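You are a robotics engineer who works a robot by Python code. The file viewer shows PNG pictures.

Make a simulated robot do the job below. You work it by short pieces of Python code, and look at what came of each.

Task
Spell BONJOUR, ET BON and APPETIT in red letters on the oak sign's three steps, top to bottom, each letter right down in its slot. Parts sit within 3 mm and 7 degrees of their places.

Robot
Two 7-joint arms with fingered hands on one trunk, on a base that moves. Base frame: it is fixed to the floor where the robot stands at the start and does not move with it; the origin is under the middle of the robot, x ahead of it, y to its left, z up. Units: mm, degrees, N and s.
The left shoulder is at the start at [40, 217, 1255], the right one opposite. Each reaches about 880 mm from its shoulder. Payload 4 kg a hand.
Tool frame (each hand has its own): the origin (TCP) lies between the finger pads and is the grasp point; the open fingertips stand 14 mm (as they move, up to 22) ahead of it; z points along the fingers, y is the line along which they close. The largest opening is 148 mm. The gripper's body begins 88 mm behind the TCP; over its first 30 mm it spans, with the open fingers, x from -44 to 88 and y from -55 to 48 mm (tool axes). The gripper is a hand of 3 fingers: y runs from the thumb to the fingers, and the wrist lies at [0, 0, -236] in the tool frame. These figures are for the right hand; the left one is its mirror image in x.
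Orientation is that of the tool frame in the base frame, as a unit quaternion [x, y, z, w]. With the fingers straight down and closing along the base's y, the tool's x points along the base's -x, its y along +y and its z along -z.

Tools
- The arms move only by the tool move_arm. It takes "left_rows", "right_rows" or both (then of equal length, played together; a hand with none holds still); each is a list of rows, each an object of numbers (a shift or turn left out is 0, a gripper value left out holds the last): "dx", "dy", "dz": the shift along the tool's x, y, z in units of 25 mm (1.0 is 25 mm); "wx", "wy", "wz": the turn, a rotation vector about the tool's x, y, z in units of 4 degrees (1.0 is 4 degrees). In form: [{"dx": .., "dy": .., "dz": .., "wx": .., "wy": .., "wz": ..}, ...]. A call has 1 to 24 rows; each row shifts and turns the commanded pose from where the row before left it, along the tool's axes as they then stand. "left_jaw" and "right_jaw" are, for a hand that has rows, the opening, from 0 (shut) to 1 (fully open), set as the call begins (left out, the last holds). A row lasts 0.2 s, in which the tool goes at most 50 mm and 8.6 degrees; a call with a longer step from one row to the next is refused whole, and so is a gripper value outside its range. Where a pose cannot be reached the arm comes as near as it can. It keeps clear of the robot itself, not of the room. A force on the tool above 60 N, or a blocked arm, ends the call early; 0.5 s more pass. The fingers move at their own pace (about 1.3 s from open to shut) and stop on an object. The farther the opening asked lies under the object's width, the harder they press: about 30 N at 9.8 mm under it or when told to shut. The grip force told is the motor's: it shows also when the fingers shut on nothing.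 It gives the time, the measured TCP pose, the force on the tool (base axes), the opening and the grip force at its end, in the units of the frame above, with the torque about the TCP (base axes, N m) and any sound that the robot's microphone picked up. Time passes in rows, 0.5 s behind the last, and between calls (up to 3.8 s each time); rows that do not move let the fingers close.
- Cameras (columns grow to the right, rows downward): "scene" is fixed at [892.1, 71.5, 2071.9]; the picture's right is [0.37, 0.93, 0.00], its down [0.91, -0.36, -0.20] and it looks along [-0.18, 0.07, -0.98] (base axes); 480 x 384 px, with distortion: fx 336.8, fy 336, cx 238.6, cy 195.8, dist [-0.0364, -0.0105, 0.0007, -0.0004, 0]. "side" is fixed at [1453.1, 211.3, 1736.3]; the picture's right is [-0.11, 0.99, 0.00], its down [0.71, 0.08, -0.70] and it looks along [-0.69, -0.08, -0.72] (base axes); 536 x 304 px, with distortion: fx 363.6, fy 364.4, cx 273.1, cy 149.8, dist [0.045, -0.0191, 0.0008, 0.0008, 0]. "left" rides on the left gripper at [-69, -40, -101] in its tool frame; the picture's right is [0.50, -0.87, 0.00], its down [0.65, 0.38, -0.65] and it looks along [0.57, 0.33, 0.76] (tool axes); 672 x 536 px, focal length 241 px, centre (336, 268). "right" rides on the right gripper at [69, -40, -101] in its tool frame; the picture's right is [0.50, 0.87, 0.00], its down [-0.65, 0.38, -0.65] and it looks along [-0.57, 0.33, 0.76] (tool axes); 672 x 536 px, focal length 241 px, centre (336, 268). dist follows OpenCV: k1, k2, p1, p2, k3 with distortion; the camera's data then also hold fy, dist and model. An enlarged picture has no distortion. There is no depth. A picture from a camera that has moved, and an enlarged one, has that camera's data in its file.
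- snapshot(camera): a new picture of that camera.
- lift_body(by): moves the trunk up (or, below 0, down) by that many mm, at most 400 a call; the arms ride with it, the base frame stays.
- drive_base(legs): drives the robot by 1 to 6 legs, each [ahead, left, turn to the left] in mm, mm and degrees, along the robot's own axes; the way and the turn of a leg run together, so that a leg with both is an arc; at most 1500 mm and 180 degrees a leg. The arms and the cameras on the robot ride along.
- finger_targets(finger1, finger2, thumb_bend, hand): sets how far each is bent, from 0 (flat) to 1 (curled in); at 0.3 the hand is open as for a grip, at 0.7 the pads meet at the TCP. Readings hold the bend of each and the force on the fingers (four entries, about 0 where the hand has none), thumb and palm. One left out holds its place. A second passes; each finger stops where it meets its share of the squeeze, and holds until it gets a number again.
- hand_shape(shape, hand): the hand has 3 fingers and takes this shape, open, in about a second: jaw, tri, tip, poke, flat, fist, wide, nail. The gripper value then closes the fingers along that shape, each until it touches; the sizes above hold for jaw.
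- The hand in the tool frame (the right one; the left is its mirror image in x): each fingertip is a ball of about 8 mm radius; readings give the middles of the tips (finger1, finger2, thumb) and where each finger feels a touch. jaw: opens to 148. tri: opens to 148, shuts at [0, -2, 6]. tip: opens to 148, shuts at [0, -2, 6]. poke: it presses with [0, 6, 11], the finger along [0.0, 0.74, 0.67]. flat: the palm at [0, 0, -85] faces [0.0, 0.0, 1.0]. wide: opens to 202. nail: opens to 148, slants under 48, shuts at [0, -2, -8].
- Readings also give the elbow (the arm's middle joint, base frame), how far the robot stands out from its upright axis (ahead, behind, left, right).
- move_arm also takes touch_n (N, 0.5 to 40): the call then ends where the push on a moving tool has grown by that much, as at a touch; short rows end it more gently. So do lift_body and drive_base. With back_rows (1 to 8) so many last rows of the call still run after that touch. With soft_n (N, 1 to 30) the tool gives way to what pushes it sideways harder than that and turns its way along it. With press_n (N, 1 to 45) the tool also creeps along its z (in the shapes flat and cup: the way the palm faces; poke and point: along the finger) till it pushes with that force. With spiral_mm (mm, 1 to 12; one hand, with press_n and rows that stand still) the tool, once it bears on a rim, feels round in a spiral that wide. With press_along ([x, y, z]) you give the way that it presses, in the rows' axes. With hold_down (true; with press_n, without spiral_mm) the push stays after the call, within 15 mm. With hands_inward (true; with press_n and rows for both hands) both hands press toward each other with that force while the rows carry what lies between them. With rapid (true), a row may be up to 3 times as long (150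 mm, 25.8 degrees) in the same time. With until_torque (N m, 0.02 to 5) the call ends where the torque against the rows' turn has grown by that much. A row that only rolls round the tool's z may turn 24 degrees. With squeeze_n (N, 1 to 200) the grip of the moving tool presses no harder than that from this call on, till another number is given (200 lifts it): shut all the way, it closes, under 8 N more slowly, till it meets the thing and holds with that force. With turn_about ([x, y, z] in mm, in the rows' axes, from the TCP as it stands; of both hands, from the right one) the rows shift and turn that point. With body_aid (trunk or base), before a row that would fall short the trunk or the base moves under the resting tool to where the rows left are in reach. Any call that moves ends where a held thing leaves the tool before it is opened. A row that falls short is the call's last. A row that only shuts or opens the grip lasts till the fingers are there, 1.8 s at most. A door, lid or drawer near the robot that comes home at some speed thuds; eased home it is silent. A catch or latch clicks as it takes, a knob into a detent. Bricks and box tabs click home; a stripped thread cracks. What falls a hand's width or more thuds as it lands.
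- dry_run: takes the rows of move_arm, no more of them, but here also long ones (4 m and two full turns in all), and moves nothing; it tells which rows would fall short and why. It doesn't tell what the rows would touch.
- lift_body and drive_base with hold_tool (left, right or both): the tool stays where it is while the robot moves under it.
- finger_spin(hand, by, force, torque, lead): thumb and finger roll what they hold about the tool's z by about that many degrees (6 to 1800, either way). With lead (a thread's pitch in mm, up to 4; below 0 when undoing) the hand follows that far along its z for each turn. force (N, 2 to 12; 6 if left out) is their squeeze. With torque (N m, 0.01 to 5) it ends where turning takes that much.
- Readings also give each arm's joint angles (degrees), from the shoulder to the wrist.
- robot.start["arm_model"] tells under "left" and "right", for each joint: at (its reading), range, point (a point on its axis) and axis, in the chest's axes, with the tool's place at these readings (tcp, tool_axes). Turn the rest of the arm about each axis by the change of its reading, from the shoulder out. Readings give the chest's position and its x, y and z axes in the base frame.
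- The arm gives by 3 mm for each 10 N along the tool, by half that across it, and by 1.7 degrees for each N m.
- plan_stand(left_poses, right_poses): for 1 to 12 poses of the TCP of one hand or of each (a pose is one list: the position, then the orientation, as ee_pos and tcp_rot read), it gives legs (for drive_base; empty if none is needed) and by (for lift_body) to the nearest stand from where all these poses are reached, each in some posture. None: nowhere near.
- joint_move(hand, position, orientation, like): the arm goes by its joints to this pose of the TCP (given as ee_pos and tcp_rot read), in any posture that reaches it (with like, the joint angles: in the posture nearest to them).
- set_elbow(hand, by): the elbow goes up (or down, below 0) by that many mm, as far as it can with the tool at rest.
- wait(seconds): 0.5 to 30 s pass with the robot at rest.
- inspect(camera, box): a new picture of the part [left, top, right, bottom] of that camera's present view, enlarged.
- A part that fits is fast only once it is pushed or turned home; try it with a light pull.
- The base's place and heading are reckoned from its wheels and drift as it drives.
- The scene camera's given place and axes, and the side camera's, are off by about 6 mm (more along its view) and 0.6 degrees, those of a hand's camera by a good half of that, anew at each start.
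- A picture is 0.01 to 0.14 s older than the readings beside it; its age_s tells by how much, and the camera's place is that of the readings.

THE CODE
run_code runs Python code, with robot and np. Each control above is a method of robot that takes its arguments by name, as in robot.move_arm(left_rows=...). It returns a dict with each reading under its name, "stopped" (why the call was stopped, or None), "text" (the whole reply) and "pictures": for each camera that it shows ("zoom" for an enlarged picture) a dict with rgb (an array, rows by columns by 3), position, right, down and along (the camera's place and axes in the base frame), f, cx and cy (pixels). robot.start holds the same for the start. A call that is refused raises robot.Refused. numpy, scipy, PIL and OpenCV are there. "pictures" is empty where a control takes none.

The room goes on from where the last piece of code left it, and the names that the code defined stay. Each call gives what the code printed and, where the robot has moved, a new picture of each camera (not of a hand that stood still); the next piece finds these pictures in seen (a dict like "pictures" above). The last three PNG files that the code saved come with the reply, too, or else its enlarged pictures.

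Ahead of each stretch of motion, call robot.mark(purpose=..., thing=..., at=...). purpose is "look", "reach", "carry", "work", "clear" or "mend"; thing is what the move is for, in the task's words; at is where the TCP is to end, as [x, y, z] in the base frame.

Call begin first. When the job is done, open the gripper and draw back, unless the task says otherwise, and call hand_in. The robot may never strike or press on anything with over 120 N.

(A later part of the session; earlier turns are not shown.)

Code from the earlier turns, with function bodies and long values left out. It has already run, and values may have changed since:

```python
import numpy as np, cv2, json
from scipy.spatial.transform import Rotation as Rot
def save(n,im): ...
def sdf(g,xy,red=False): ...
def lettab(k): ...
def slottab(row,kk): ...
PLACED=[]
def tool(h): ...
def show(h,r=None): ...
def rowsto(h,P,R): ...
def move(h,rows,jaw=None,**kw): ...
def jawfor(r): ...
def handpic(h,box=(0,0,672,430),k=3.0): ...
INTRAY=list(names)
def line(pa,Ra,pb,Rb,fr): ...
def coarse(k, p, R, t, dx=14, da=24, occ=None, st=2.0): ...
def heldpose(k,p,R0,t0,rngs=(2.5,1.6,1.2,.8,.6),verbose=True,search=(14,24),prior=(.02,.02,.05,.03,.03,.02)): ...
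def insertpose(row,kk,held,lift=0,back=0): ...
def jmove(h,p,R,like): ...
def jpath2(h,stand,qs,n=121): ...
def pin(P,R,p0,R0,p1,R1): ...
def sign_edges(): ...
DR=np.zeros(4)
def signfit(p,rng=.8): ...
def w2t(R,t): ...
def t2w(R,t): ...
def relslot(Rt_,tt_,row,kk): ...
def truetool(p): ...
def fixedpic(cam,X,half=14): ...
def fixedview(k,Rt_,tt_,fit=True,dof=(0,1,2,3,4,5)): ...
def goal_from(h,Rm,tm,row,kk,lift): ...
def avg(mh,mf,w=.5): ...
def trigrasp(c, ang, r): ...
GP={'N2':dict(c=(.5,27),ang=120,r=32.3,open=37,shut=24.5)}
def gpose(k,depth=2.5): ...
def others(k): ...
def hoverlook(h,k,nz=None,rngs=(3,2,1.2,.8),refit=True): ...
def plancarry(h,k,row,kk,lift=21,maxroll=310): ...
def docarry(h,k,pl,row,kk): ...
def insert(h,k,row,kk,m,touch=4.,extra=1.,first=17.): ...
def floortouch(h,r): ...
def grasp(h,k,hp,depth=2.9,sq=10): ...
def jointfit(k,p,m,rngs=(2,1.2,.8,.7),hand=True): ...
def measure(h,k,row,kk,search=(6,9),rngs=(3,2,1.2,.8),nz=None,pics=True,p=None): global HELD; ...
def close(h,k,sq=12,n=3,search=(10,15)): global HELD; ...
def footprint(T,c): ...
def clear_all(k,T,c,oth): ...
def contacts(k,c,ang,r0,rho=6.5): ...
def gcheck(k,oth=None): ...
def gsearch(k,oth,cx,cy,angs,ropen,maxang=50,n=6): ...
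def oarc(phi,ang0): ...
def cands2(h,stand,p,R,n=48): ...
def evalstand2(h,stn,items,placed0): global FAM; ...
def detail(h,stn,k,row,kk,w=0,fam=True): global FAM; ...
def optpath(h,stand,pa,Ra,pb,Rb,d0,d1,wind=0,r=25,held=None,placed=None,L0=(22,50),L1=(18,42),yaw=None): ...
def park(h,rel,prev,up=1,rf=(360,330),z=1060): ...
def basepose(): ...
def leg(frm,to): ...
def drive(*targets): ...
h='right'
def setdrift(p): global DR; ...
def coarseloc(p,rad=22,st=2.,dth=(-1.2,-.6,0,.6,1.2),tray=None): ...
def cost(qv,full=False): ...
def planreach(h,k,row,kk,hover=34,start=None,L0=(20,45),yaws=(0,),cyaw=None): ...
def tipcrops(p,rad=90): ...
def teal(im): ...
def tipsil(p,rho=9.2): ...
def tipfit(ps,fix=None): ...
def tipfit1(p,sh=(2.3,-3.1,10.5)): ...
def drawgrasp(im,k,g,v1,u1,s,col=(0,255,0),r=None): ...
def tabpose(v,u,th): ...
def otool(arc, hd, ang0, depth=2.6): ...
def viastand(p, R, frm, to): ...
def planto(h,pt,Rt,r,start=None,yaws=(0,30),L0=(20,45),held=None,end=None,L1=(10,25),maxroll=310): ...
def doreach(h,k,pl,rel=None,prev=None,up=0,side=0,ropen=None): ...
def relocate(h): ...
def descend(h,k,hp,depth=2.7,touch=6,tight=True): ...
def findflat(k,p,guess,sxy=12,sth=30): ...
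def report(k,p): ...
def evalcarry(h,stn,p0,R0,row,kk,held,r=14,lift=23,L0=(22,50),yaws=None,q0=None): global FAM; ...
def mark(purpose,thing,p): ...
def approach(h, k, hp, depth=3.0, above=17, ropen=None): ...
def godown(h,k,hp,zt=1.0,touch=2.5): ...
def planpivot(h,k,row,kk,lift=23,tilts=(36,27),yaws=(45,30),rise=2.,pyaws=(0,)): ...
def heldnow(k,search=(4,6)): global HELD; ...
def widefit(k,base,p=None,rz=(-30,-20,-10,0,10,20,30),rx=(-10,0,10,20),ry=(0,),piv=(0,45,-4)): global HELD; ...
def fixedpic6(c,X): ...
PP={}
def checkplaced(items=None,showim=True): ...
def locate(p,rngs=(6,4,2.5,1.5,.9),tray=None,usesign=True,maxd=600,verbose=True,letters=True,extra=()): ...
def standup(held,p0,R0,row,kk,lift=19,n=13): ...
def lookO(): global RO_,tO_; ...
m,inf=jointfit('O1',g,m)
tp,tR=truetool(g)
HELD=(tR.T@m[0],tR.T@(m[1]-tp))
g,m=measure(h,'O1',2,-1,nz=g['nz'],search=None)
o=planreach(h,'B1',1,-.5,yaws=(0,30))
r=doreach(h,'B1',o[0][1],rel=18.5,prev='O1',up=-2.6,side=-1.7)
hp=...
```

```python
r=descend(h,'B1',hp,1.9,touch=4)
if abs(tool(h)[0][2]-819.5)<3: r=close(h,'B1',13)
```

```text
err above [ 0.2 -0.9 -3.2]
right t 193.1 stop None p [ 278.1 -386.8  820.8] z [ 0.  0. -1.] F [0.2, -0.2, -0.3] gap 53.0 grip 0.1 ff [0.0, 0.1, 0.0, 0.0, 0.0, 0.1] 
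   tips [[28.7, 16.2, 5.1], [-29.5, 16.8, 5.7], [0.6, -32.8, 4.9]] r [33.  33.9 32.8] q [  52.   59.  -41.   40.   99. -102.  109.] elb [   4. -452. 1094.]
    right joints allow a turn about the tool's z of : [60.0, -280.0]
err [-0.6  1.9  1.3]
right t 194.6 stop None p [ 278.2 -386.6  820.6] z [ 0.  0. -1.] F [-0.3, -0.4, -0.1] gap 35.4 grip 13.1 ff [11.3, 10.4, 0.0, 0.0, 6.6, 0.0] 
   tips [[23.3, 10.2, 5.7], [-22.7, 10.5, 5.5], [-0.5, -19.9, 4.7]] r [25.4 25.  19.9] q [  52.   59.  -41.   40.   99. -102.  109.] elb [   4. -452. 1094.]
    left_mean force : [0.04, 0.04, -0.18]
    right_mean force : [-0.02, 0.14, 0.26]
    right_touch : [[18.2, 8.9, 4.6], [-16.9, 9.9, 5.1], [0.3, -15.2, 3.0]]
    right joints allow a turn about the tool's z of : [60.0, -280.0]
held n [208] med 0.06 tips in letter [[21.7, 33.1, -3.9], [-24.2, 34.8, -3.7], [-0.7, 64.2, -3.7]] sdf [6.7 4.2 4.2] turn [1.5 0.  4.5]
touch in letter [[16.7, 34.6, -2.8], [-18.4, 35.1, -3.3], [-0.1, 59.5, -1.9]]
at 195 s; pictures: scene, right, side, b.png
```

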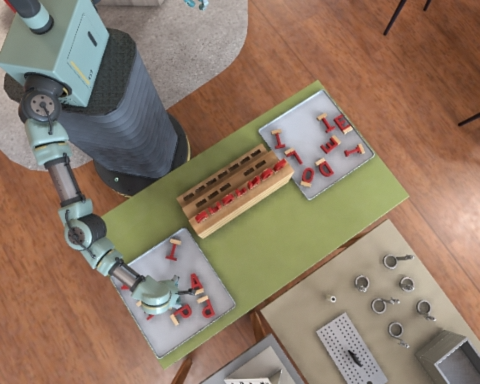

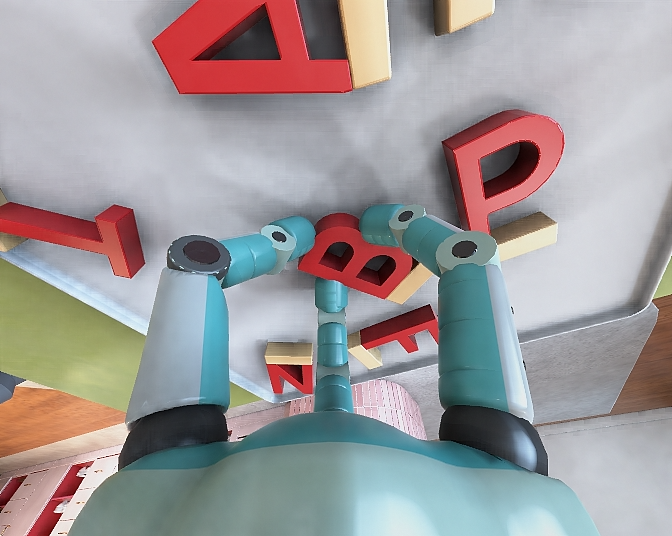

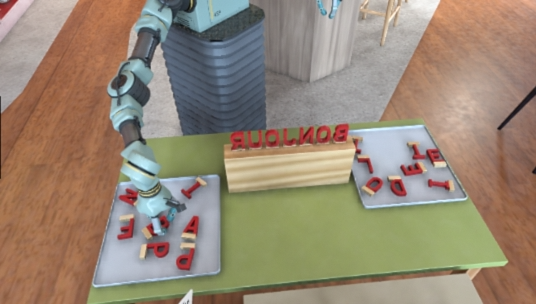

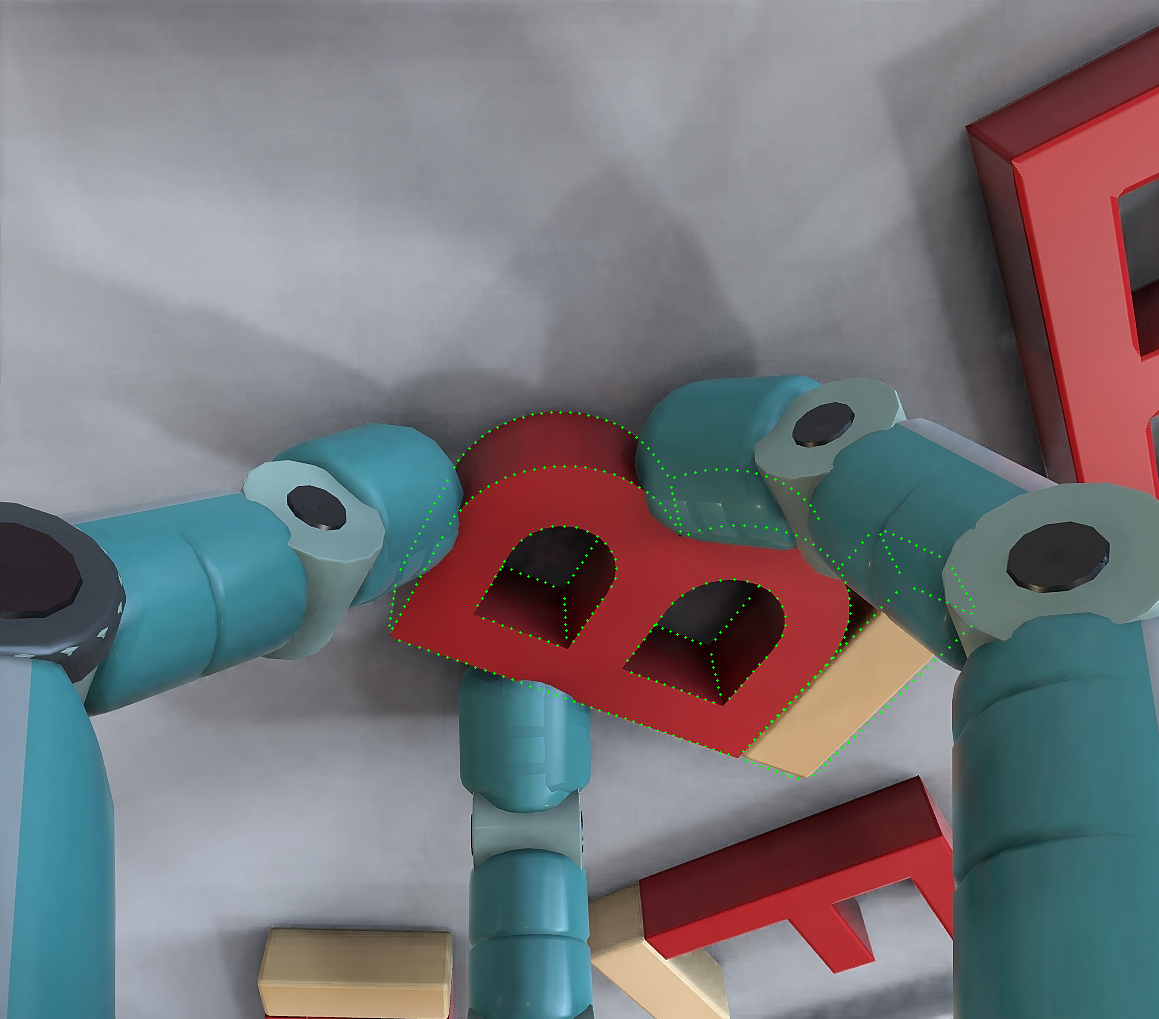

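```python
p0,R0=tool(h); mark('work','letter B',p0-[0,0,2])
r=move(h,rowsto(h,np.array([p0-[0,0,z] for z in(2,3.5,3.5,3.5)]),[R0]*4)); show(h,r)
heldnow('B1')
```

```text
right t 195.5 stop None p [ 277.8 -388.   819.4] z [ 0.  0. -1.] F [-0.3, -0.1, 2.1] gap 35.7 grip 12.9 ff [12.3, 11.2, 0.0, 0.1, 7.1, 0.1] 
   tips [[23.3, 10.2, 5.7], [-23.0, 10.1, 5.2], [-0.5, -19.9, 4.7]] r [25.4 25.1 19.9] q [  52.   59.  -41.   39.   98. -101.  108.] elb [   5. -452. 1099.]
    left_mean force : [0.18, 0.1, 0.33]
    right_mean force : [0.03, -0.04, 1.48]
    right_touch : [[18.3, 9.4, 5.8], [-16.5, 9.5, 5.3], [0.2, -14.1, 4.5]]
    right joints allow a turn about the tool's z of : [60.0, -280.0]
held n [208] med 0.05 tips in letter [[21.0, 31.5, -4.7], [-25.2, 33.5, -4.1], [-1.5, 62.5, -3.9]] sdf [5.3 5.2 2.5] turn [-1.1 -0.1 -0.2]
tcp in letter [-1.8 42.7  1. ] letter z in tool [-0.    0.01 -1.  ]
at 196 s; pictures: scene, side, b.png
```

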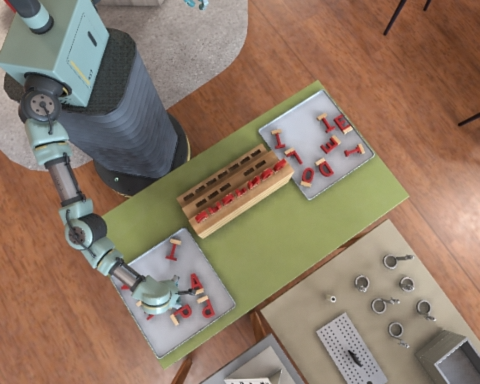

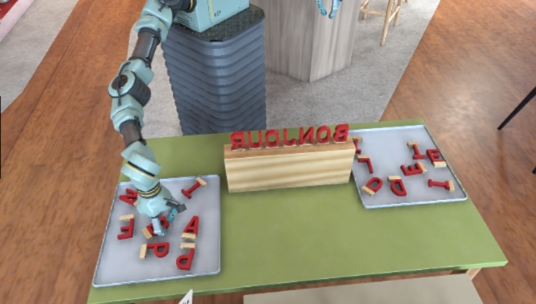

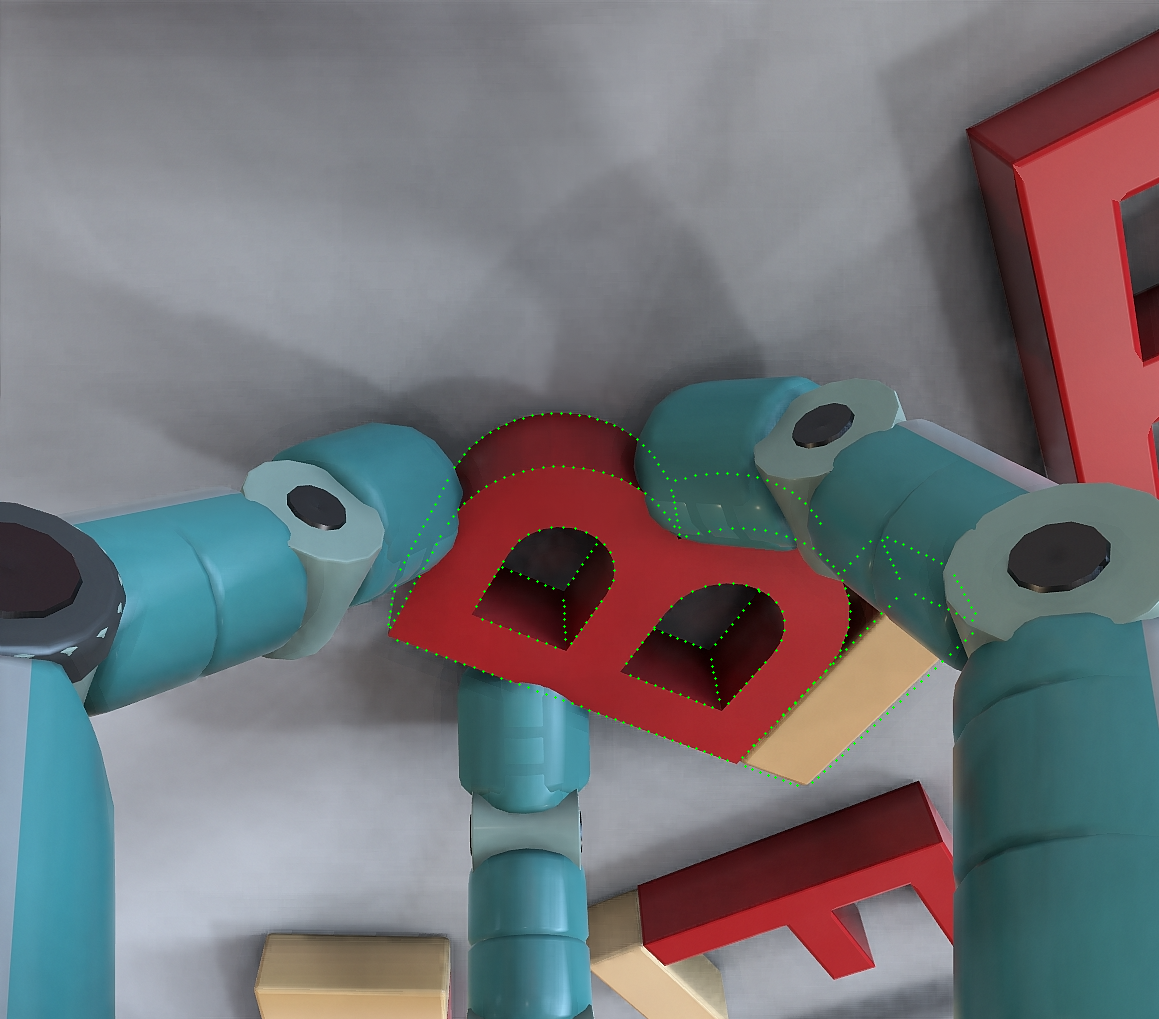

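```python
pl=plancarry(h,'B1',1,-.5,lift=23)
if pl is not None:
    r=docarry(h,'B1',pl,1,-.5)
    if not r['stopped']: g,m=measure(h,'B1',1,-.5)
```

```text
carry roll -236 len 569 m 17 jump 23 viol 3 [  32.   21.  -55.  103.   -7. -130.  -55.] dry: None
rows 37 err [-1.7 -0.7  0.1] [ 0.18 -0.13  0.22]
right t 205.4 stop None p [ 71.6 -24.4 961.5] z [ 1.    0.01 -0.01] F [0.4, -1.6, 0.2] gap 34.5 grip 13.5 ff [13.3, 12.9, 0.1, 0.0, 4.0, 0.0] 
   tips [[23.0, 11.1, 5.5], [-21.6, 10.7, 4.4], [-0.5, -19.9, 4.7]] r [25.5 24.1 19.9] q [  43.   27.  -71.  105.   21. -152.  -28.] elb [ -69. -290.  959.]
    right_touch : [[17.8, 10.3, 4.8], [-16.9, 11.1, 4.5], [-0.6, -14.0, 4.4]]
    right joints allow a turn about the tool's z of : [250.0, -160.0]
locate [ 3.31 -3.44 -1.58 -0.14 -0.13 -0.08] med 0.115 [('E1', 16), ('B2', 52), ('N2', 29), ('J', 78), ('O3', 60), ('U', 85), ('O1', 124)] 465
held n [200] med 0.06 tips in letter [[21.2, 34.1, -5.6], [-23.3, 37.1, -4.3], [-0.5, 66.4, -5.5]] sdf [5.8 3.3 6.4] turn [ 1.  -0.2  0.9]
hand cam (array([-0.78, -5.04, 18.16]), array([-0.67, -1.22,  0.21]))
joint    (array([-0.82, -4.98, 18.08]), array([-0.79, -0.96,  0.36])) [199, 69, 22] 0.06
joint    (array([-3.1 , -6.79, 19.04]), array([-2.53,  1.15, -0.3 ])) [188, 88, 21] 0.3
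at 205 s; pictures: scene, right, side, a.png, b.png
```

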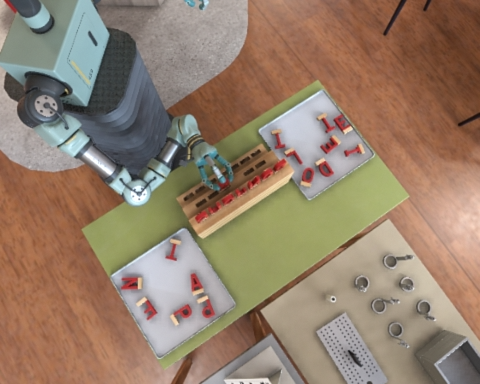

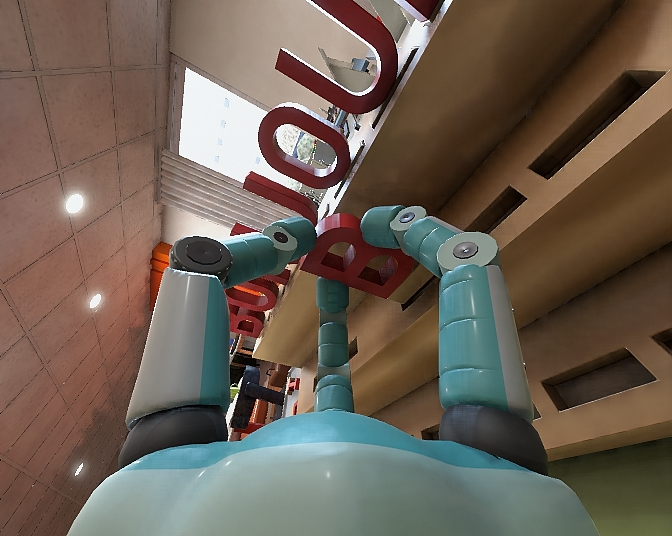

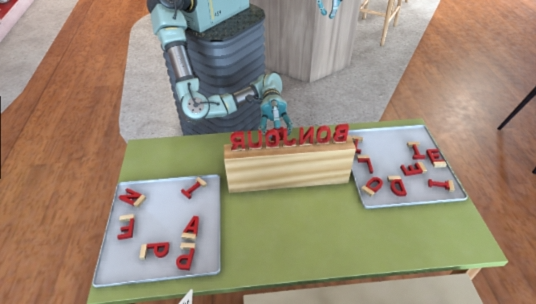

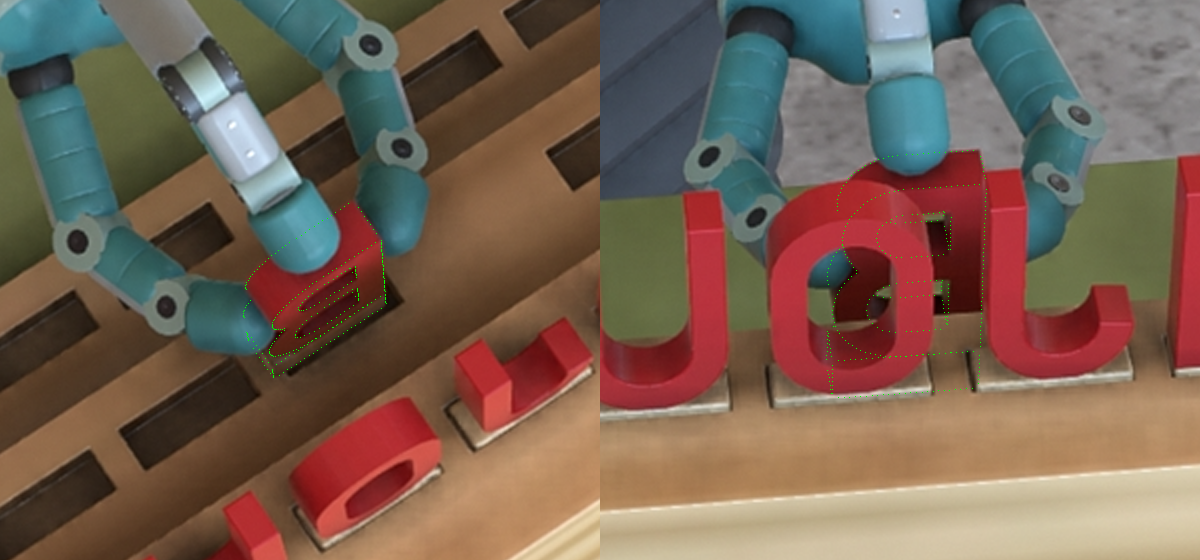

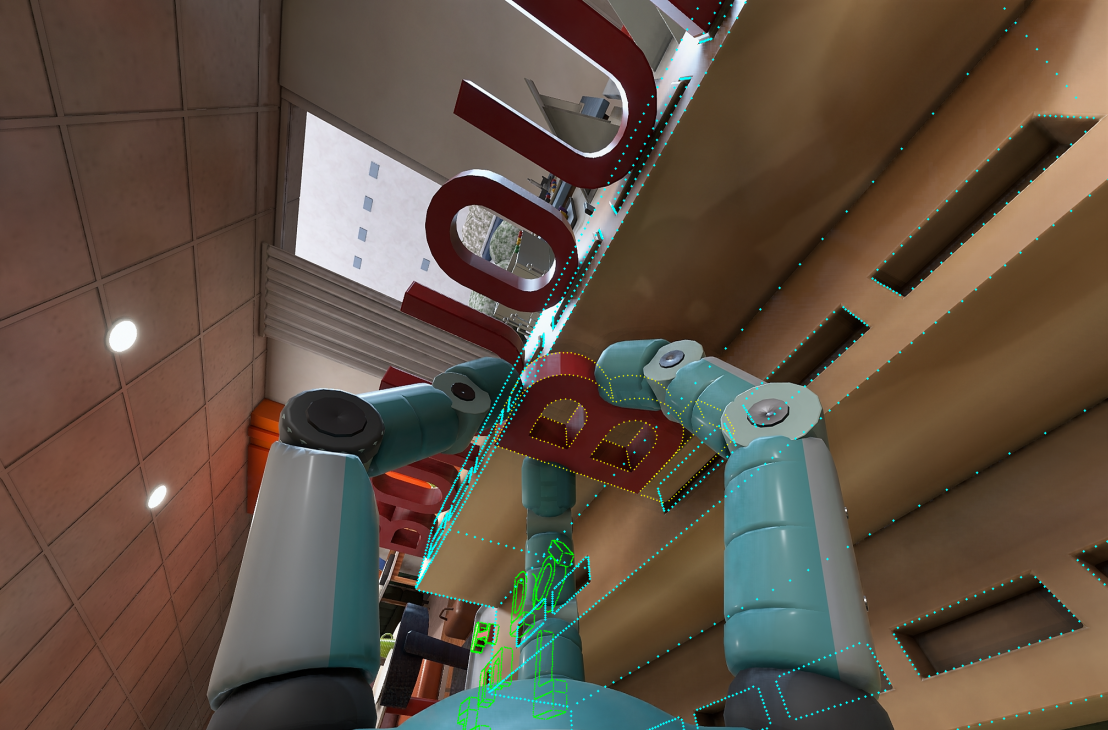

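```python
def insert(h,k,row,kk,m,touch=4.,first=17.5):
    pg,Rg=goal_from(h,*m,row,kk,0); p0,R0=tool(h); mark('carry','letter '+k[0],pg+[0,0,2])
    z0=p0[2]-pg[2]; d=np.linalg.norm((pg-p0)[:2]); an=np.degrees(Rot.from_matrix(Rg@R0.T).magnitude())
    P,R=line(p0,R0,pg+[0,0,first],Rg,[.6,1] if (z0<23 and d<3 and an<3) else [.4,.8,1]); zs=([first-.3] if d>3 else [])+[16.4,15.2,13.8,12,9.5,7,5,3.6,2.4,1.2,0,-1]
    P=np.vstack([P,[pg+[0,0,z] for z in zs]]); R=np.concatenate([R,[Rg]*len(zs)])
    r=move(h,rowsto(h,P,R),touch_n=touch); show(h,r); print('left to seat',(tool(h)[0]-pg-[0,0,2]).round(1)); return r
r=insert(h,'B1',1,-.5,m)
g,m=measure(h,'B1',1,-.5,nz=g['nz'],search=None)
```

```text
right t 209.5 stop stopped in row 16 (right hand): the force on the tool changed by as much as was asked; the commanded pose now lies on the row's line, as far along as the tool got p [ 73.3 -20.3 945.1] z [ 1.    0.   -0.03] F [0.0, 0.4, 1.8] gap 35.1 grip 13.1 ff [13.1, 13.1, 0.0, 0.0, 4.9, 0.0] 
   tips [[23.0, 11.1, 5.5], [-22.0, 9.3, 5.1], [-0.5, -19.9, 4.7]] r [25.5 23.9 19.9] q [  40.   25.  -68.  102.   14. -146.  -33.] elb [ -81. -292.  948.]
    right_touch : [[18.1, 8.8, 5.2], [-17.5, 9.9, 5.0], [0.2, -14.8, 4.2]]
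    right joints allow a turn about the tool's z of : [230.0, -160.0]
    stopped in row 16 (right hand) : the force on the tool changed by as much as was asked; the commanded pose now lies on the row's line, as far along as the tool got
left to seat [-0.1 -0.2 -0.5]
locate [ 2.56 -2.58 -1.59 -0.06 -0.06 -0.07] med 0.097 [('B2', 41), ('N2', 38), ('J', 72), ('O3', 43), ('U', 116), ('O1', 130)] 458
held n [153] med 0.05 tips in letter [[19.9, 33.5, -5.1], [-24.9, 37.9, -4.5], [-1.8, 65.8, -4.8]] sdf [4.9 4.9 5.8] turn [-0.1 -0.2 -0.1]
hand cam (array([-0.57, -0.8 ,  2.43]), array([ 0.15,  0.29, -0.3 ]))
joint    (array([-0.76, -0.93,  2.34]), array([-0.19,  0.7 , -0.25])) [137, 50, 6] 0.06
joint    (array([-0.68, -0.85,  2.33]), array([-0.13,  0.65, -0.22])) [137, 50, 8] 0.07
at 210 s; pictures: scene, right, side, a.png, b.png
```

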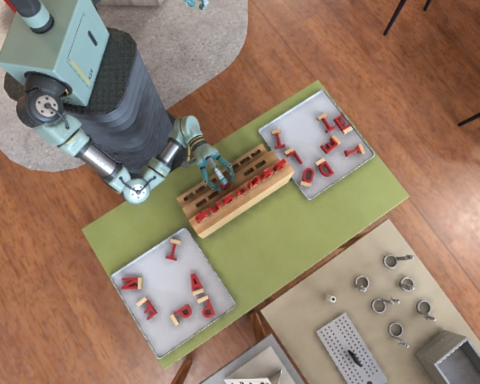

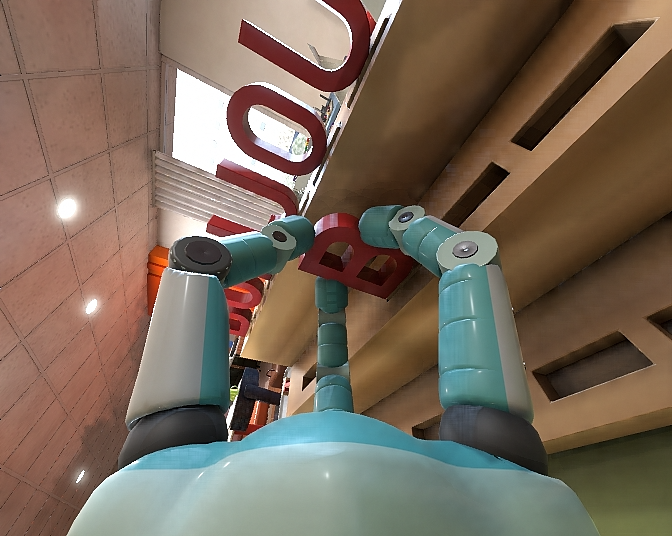

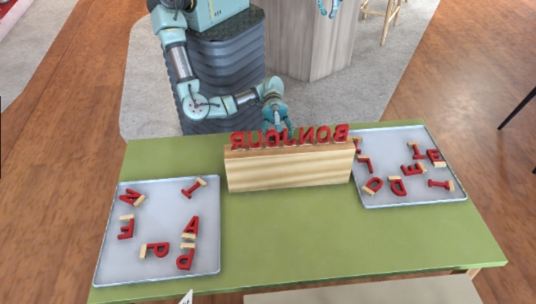

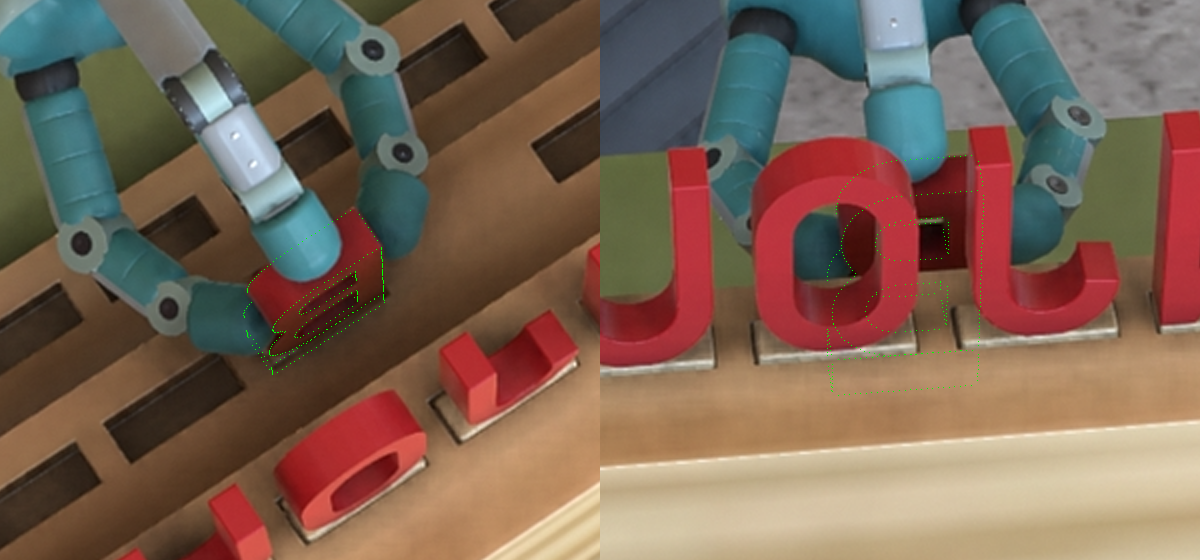

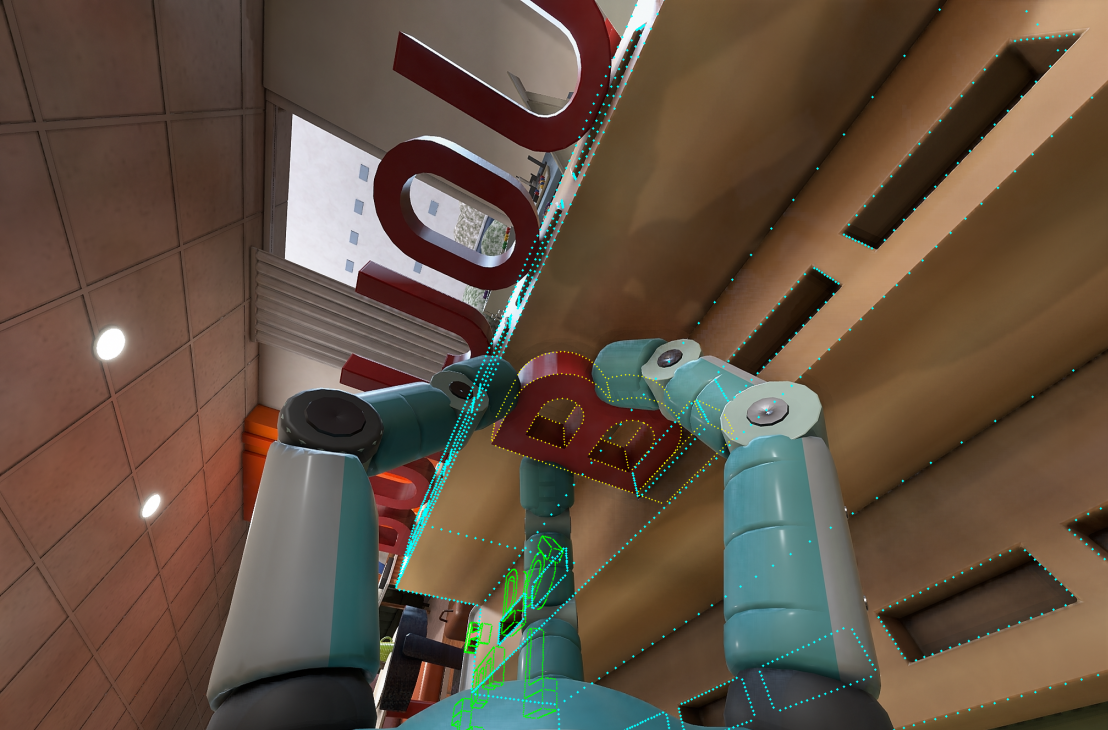

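```python
PLACED.append(('B1',1,-.5)); setdrift(g); print('tcp in letter',(-HELD[0].T@HELD[1]).round(1))
for cy,op in((27,36.5),(29,36.5),(31,36.5),(33,36.5)):
    GP['N1']=dict(c=(.3,cy),ang=0,r=30,open=op,shut=24.5); gcheck('N1'); print('   rho4',contacts('N1',(.3,cy),0,op,4.5).round().tolist())
ys=np.arange(36,66,2.); print([(y,round(float(sdf('N',np.array([[x,y] for x in np.arange(-4,6,.5)])).max()),1),np.arange(-4,6,.5)[sdf('N',np.array([[x,y] for x in np.arange(-4,6,.5)])).argmax()]) for y in ys])
```

```text
drift [ 2.32  1.08  0.   -0.59] nz [ 0.86  0.34  0.28  0.03 -0.03 -0.04]
tcp in letter [-2.2 46.1  0.5]
N1 open tips [[0.3, 63.5], [31.9, 8.8], [-31.3, 8.7]] own [3.3 3.9 3.3] tray [ 6.4 32.8 21.5] contacts [[0.0, 53.0, 26.0, 61.0], [26.0, 12.0, 30.0, 30.0], [-26.0, 12.0, 31.0, 30.0]]
   rho4 [[0.0, 48.0, 22.0, 61.0], [24.0, 13.0, 28.0, 30.0], [-24.0, 13.0, 28.0, 30.0]]
N1 open tips [[0.3, 65.5], [31.9, 10.8], [-31.3, 10.7]] own [4.  3.9 3.3] tray [ 4.7 31.7 22.7] contacts [[0.0, 53.0, 24.0, 61.0], [26.0, 14.0, 30.0, 30.0], [-26.0, 14.0, 31.0, 30.0]]
   rho4 [[0.0, 48.0, 20.0, 61.0], [24.0, 15.0, 28.0, 30.0], [-24.0, 15.0, 28.0, 30.0]]
N1 open tips [[0.3, 67.5], [31.9, 12.8], [-31.3, 12.7]] own [5.1 3.9 3.3] tray [ 3.  30.6 23.9] contacts [[0.0, 53.0, 22.0, 61.0], [26.0, 16.0, 30.0, 30.0], [-26.0, 16.0, 31.0, 30.0]]
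   rho4 [[0.0, 48.0, 18.0, 61.0], [24.0, 17.0, 28.0, 30.0], [-24.0, 17.0, 28.0, 30.0]]
N1 open tips [[0.3, 69.5], [31.9, 14.8], [-31.3, 14.7]] own [6.3 3.9 3.3] tray [ 1.3 29.6 25.1] contacts [[0.0, 53.0, 20.0, 61.0], [26.0, 18.0, 30.0, 30.0], [-26.0, 18.0, 31.0, 30.0]]
   rho4 [[0.0, 48.0, 16.0, 61.0], [24.0, 19.0, 28.0, 30.0], [-24.0, 19.0, 28.0, 30.0]]
[(np.float64(36.0), 3.2, np.float64(5.5)), (np.float64(38.0), 4.1, np.float64(5.5)), (np.float64(40.0), 5.0, np.float64(5.5)), (np.float64(42.0), 5.5, np.float64(5.0)), (np.float64(44.0), 6.0, np.float64(4.5)), (np.float64(46.0), 6.5, np.float64(4.0)), (np.float64(48.0), 7.1, np.float64(3.5)), (np.float64(50.0), 7.6, np.float64(3.0)), (np.float64(52.0), 8.1, np.float64(2.5)), (np.float64(54.0), 8.6, np.float64(2.0)), (np.float64(56.0), 9.1, np.float64(1.5)), (np.float64(58.0), 9.6, np.float64(1.0)), (np.float64(60.0), 10.1, np.float64(0.5)), (np.float64(62.0), 10.7, np.float64(0.5)), (np.float64(64.0), 11.5, np.float64(0.0))]
at 210 s; pictures: none, as the robot has not moved
```

```python
GP['N1']=dict(c=(.3,29),ang=0,r=29,open=36.5,shut=24.5)
o=planreach(h,'N1',1,-2.5,yaws=(0,30))
```

```text
cost 10495 | reach yaw 30 roll 118 m 12 jump 24 viol 6 [  -8.   63.   26.   80.  105. -126.   12.] | carry roll -122 m 16 jump 18 [   8.   21.  -31.  118.  -32. -103.  -80.]
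cost 15512 | reach yaw 30 roll 118 m 12 jump 24 viol 6 [  -8.   63.   26.   80.  105. -126.   12.] | carry roll 237 m 15 jump 34 [  8.  21. -31. 118.  83. 103.  36.]
cost 22538 | reach yaw 0 roll 118 m -17 jump 18 viol 6 [  59.   24.   84.   80.  -13. -128.  -67.] | carry roll -122 m 13 jump 25 [   8.   21.  -31.  118.  -32. -103.  -80.]
cam 60 dry reach: None | dry all: None
at 210 s; pictures: scene, side
```

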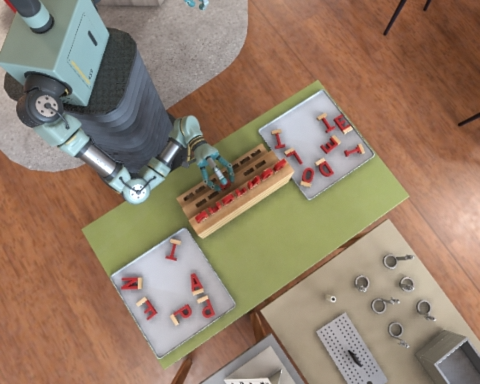

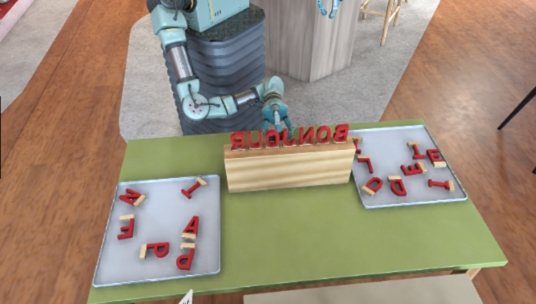

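```python
r=doreach(h,'N1',o[0][1],rel=36.5,prev='B1',up=1)
checkplaced()
if not r['stopped']: hp=hoverlook(h,'N1'); report('N1',hp)
```

```text
right t 218.3 stop None p [ 167.5 -500.   852.8] z [-0.    0.01 -1.  ] F [0.5, -0.1, -0.1] gap 58.2 grip 0.1 ff [0.1, 0.1, 0.1, 0.0, 0.0, 0.0] 
   tips [[31.9, 18.2, 5.6], [-31.2, 18.7, 5.3], [-0.2, -35.7, 5.8]] r [36.7 36.4 35.7] q [  7.  95. -37.  81. 121. -72.  -6.] elb [ -58. -608. 1220.]
    right joints allow a turn about the tool's z of : [210.0, -160.0]
err [-1.4  0.7 -0.5]
placed B1 [-1.8  1.3  2. ] [1.5 0.7 0.1] [91] 0.11
locate [ 3.   -1.16  0.97 -0.09 -0.07 -0.07] med 0.119 [('A', 19), ('P2', 132), ('F', 70), ('N1', 273), ('T1', 162)] 0
letter refit [272] [0.01 0.05 0.14] 0.07
true-read [ 0.    2.84 -1.37] [-0.1  -0.08  0.01]
N1 at [ 184.5 -476.2  816.8] heading -122.0 tips in letter [[35.2, 8.5, 29.1], [-27.9, 8.0, 29.3], [3.2, 62.4, 28.7]] tcp [ 3.3 26.7 34.6]
at 218 s; pictures: scene, right, side, c.png, a.png
```

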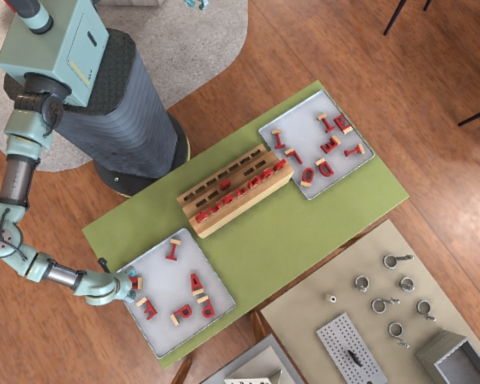

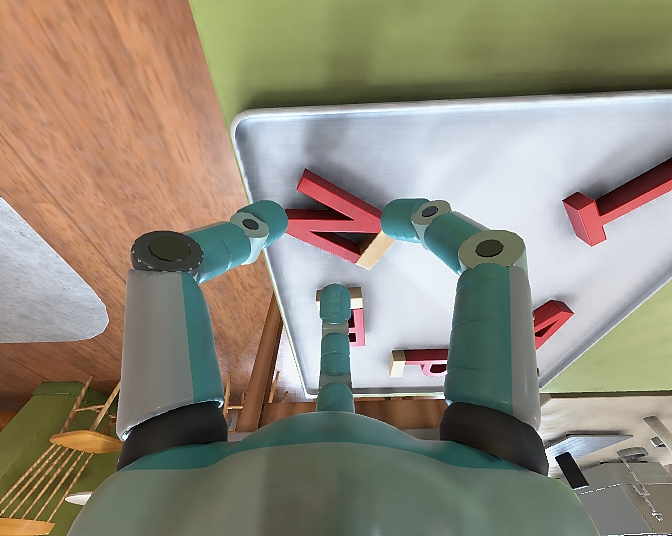

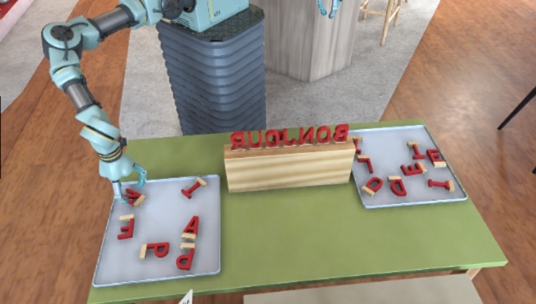

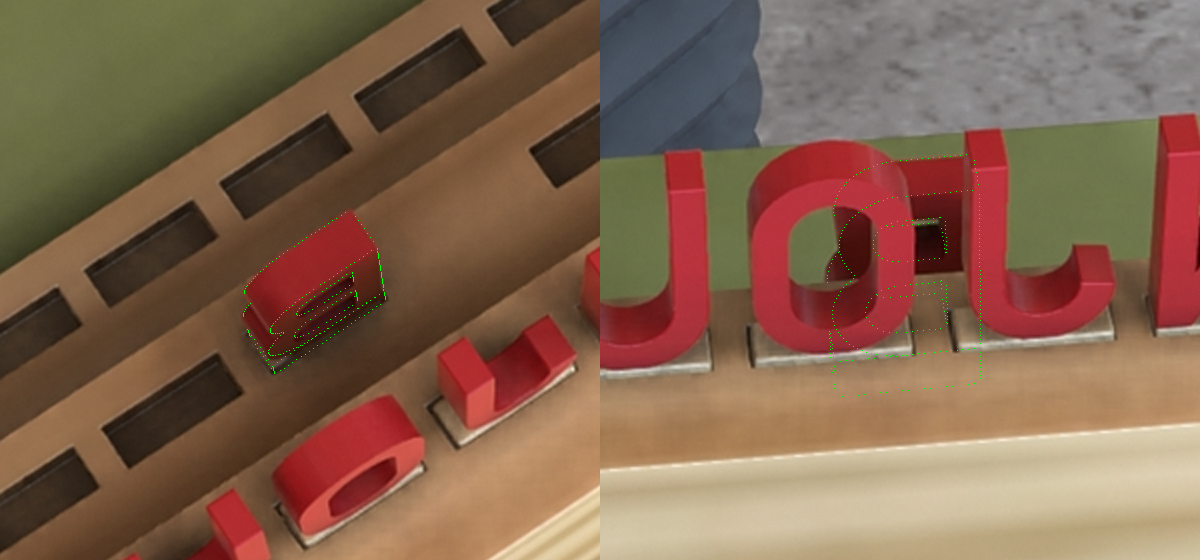

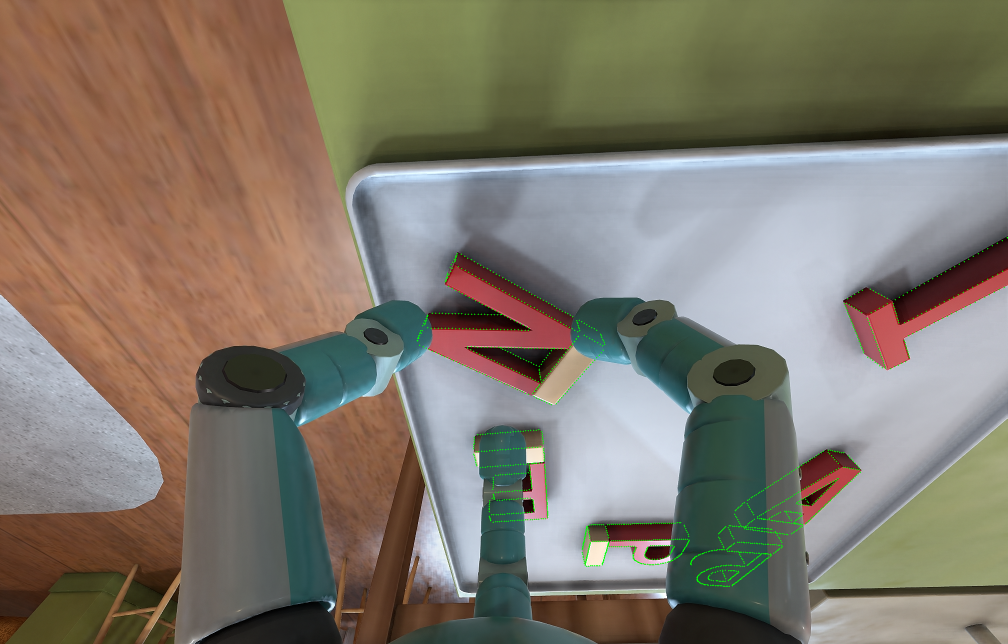

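```python
def nominalPP():
    for k,row,kk in PLACED:
        if row<2: Rb,tb=slottab(row,kk); PP[k]=t2w(Rb,tb+[0,0,2])
nominalPP()
def grasp(h,k,hp,sq=13,zt=1.3,touch=6,search=(10,15),n=3):
    global HELD
    pt,Rt=gpose(k,zt); Ra,ta=lettab(k); pg,Rg=ta+Ra@pt,Ra@Rt; tp,tR=truetool(hp); p0,R0=tool(h); pr,Rr=p0+(pg-tp),Rg@tR.T@R0
    r=descend(h,k,hp,zt,touch=touch); e=tool(h)[0]-pr; t=[x for x in (r.get(h+'_touch') or []) if x is not None]
    if e[2]>3.2 or any(x[2]<11 for x in t): print('not closing: high or side touch',e,t); return None
    p1,R1=tool(h); dz=-np.clip(e[2],0,2)*(0 if t else 1); mark('work','letter '+k[0],p1)
    r=move(h,rowsto(h,np.array([p1+[0,0,dz]]*n),[R1]*n),jaw=max(0,jawfor(GP[k]['shut'])),squeeze_n=sq); show(h,r); print('TCP above face %.1f'%(zt+tool(h)[0][2]-pr[2]))
    g=handpic(h,(200,110,490,365),4); g['dr']=DR.copy(); pt,Rt=gpose(k,1.)
    Rl,tl,im=heldpose(k,g,Rt.T,-Rt.T@pt,search=search,prior=(.03,.03,.3,.25,.25,.03)); HELD=(Rl,tl); save('b',im); return r
r=grasp(h,'N1',hp,13)
```

```text
err above [ 1.7 -1.7  0.8]
right t 221.0 stop None p [ 167.4 -502.   818.6] z [-0.    0.01 -1.  ] F [-0.3, -0.5, 1.9] gap 57.9 grip 0.0 ff [0.0, 1.8, 0.1, 0.0, 0.1, 0.0] 
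   tips [[31.9, 18.2, 5.6], [-31.2, 18.7, 5.3], [-0.2, -35.7, 5.8]] r [36.7 36.4 35.7] q [  6.  91. -37.  78. 118. -70.  -8.] elb [ -56. -604. 1193.]
    right_touch : [None, [-31.3, 15.8, 15.7], None]
    right joints allow a turn about the tool's z of : [180.0, -160.0]
err [-1.4  1.5 -0.9]
right t 222.7 stop None p [ 167.  -502.1  818.2] z [-0.01  0.01 -1.  ] F [-0.9, -0.4, 0.6] gap 42.3 grip 13.1 ff [11.3, 13.3, 0.0, 0.0, 4.1, 0.0] 
   tips [[23.9, 8.5, 4.0], [-26.5, 12.1, 4.4], [0.1, -21.0, 3.1]] r [25.4 29.1 21. ] q [  6.  90. -37.  78. 118. -70.  -8.] elb [ -56. -604. 1193.]
    left_mean force : [0.26, 0.1, -0.03]
    right_mean force : [0.19, 0.06, 1.15]
    right_touch : [[19.4, 8.9, 3.9], [-21.0, 11.1, 4.8], [-3.1, -19.8, 1.3]]
    right joints allow a turn about the tool's z of : [180.0, -160.0]
TCP above face 0.0
held n [204] med 0.07 tips in letter [[25.8, 12.9, -3.9], [-24.8, 12.9, -3.9], [4.1, 44.0, -4.3]] sdf [5.8 4.8 5.7] turn [ 2.7 -0.4  4. ]
at 223 s; pictures: scene, right, side, b.png
```

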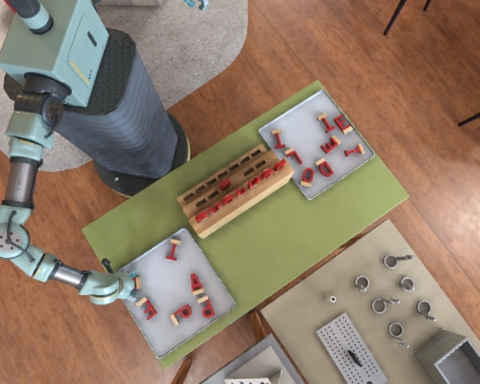

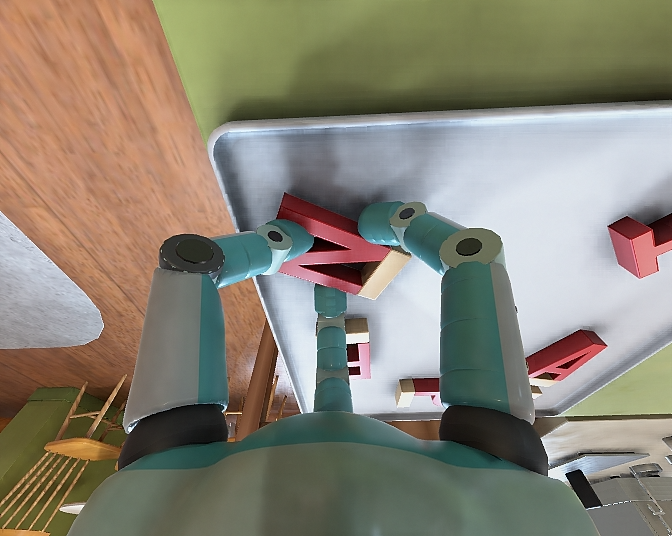

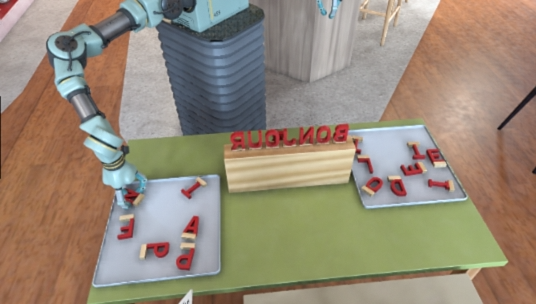

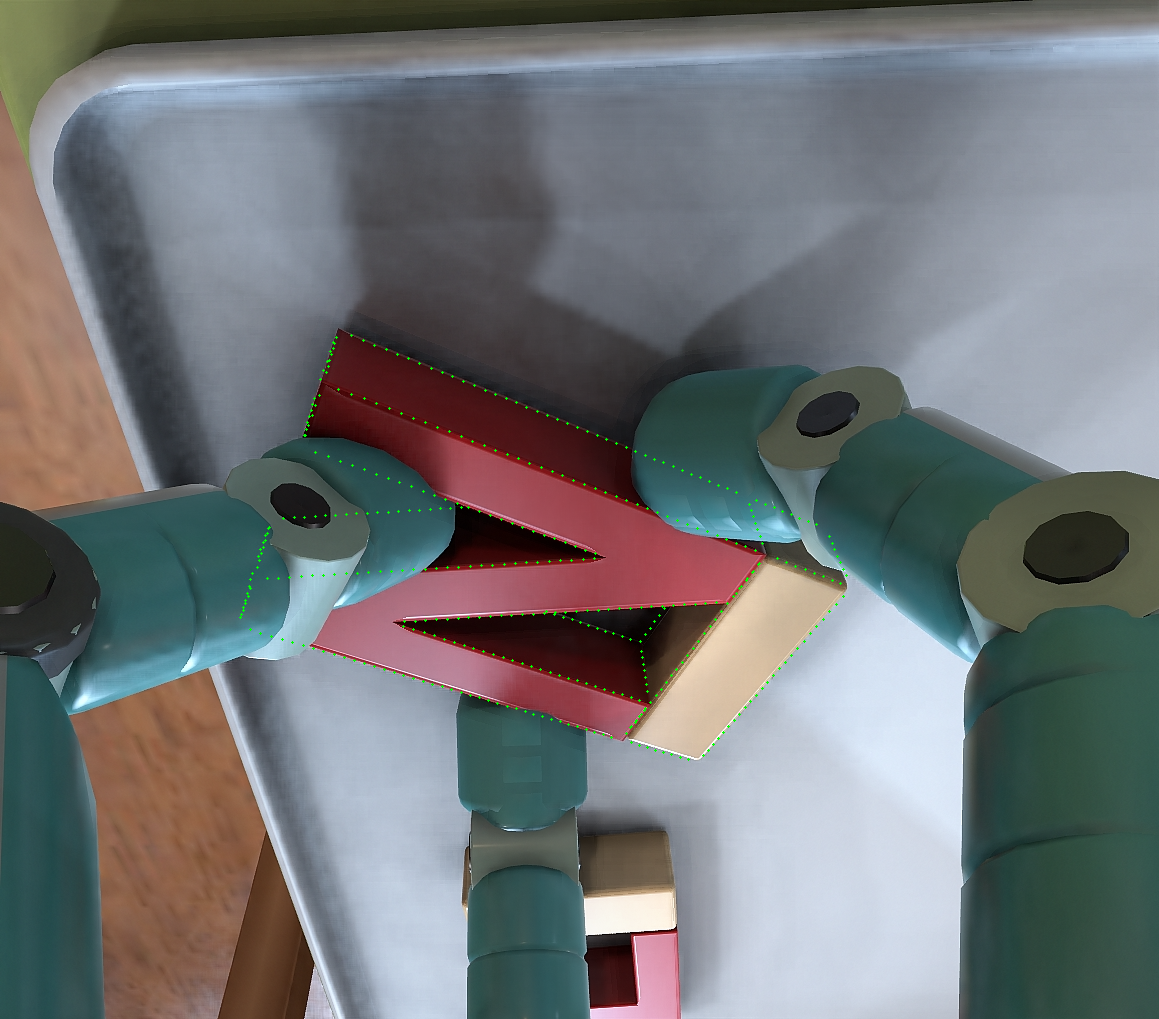

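```python
pl=plancarry(h,'N1',1,-2.5,lift=24)
if pl is not None:
    r=docarry(h,'N1',pl,1,-2.5)
    if not r['stopped']: g,m=measure(h,'N1',1,-2.5)
```

```text
carry roll -118 len 469 m 17 jump 16 viol 2 [   8.   21.  -30.  119.  -28. -104.  -78.] dry: None
rows 26 err [1.6 0.1 0.1] [-0.1  -0.36 -0.32]
right t 230.1 stop None p [  76.1 -129.9  943.1] z [ 1.    0.   -0.04] F [0.1, 0.3, 0.7] gap 42.5 grip 13.4 ff [13.0, 13.6, 0.1, 0.0, 0.6, 0.0] 
   tips [[24.8, 12.2, 4.6], [-24.7, 14.2, 5.1], [-0.3, -23.0, 3.8]] r [27.6 28.5 23. ] q [  27.   38.  -60.  120.    8. -143.  -37.] elb [ -81. -400.  941.]
    right_touch : [[19.9, 11.5, 4.5], [-20.4, 12.6, 5.3], [-6.0, -19.6, 4.7]]
    right joints allow a turn about the tool's z of : [260.0, -160.0]
locate [ 0.43 -0.67 -0.38 -0.    0.12  0.01] med 0.113 [('P1', 127), ('A', 180), ('N2', 51), ('J', 36), ('R', 123), ('U', 109), ('O1', 19), ('B1', 84)] 542
held n [221] med 0.13 tips in letter [[26.5, 14.5, -2.7], [-23.0, 14.8, -3.8], [3.1, 50.9, -3.2]] sdf [6.5 3.  7.9] turn [-1.1  1.  -1.4]
hand cam (array([ 2.6 , -0.16, 19.  ]), array([1.21, 0.79, 0.64]))
joint    (array([ 2.32, -0.87, 19.16]), array([0.68, 0.88, 0.18])) [224, 114, 55] 0.13
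joint    (array([ 2.32, -0.89, 19.14]), array([0.68, 0.87, 0.19])) [222, 112, 54] 0.12
at 230 s; pictures: scene, right, side, a.png, b.png
```

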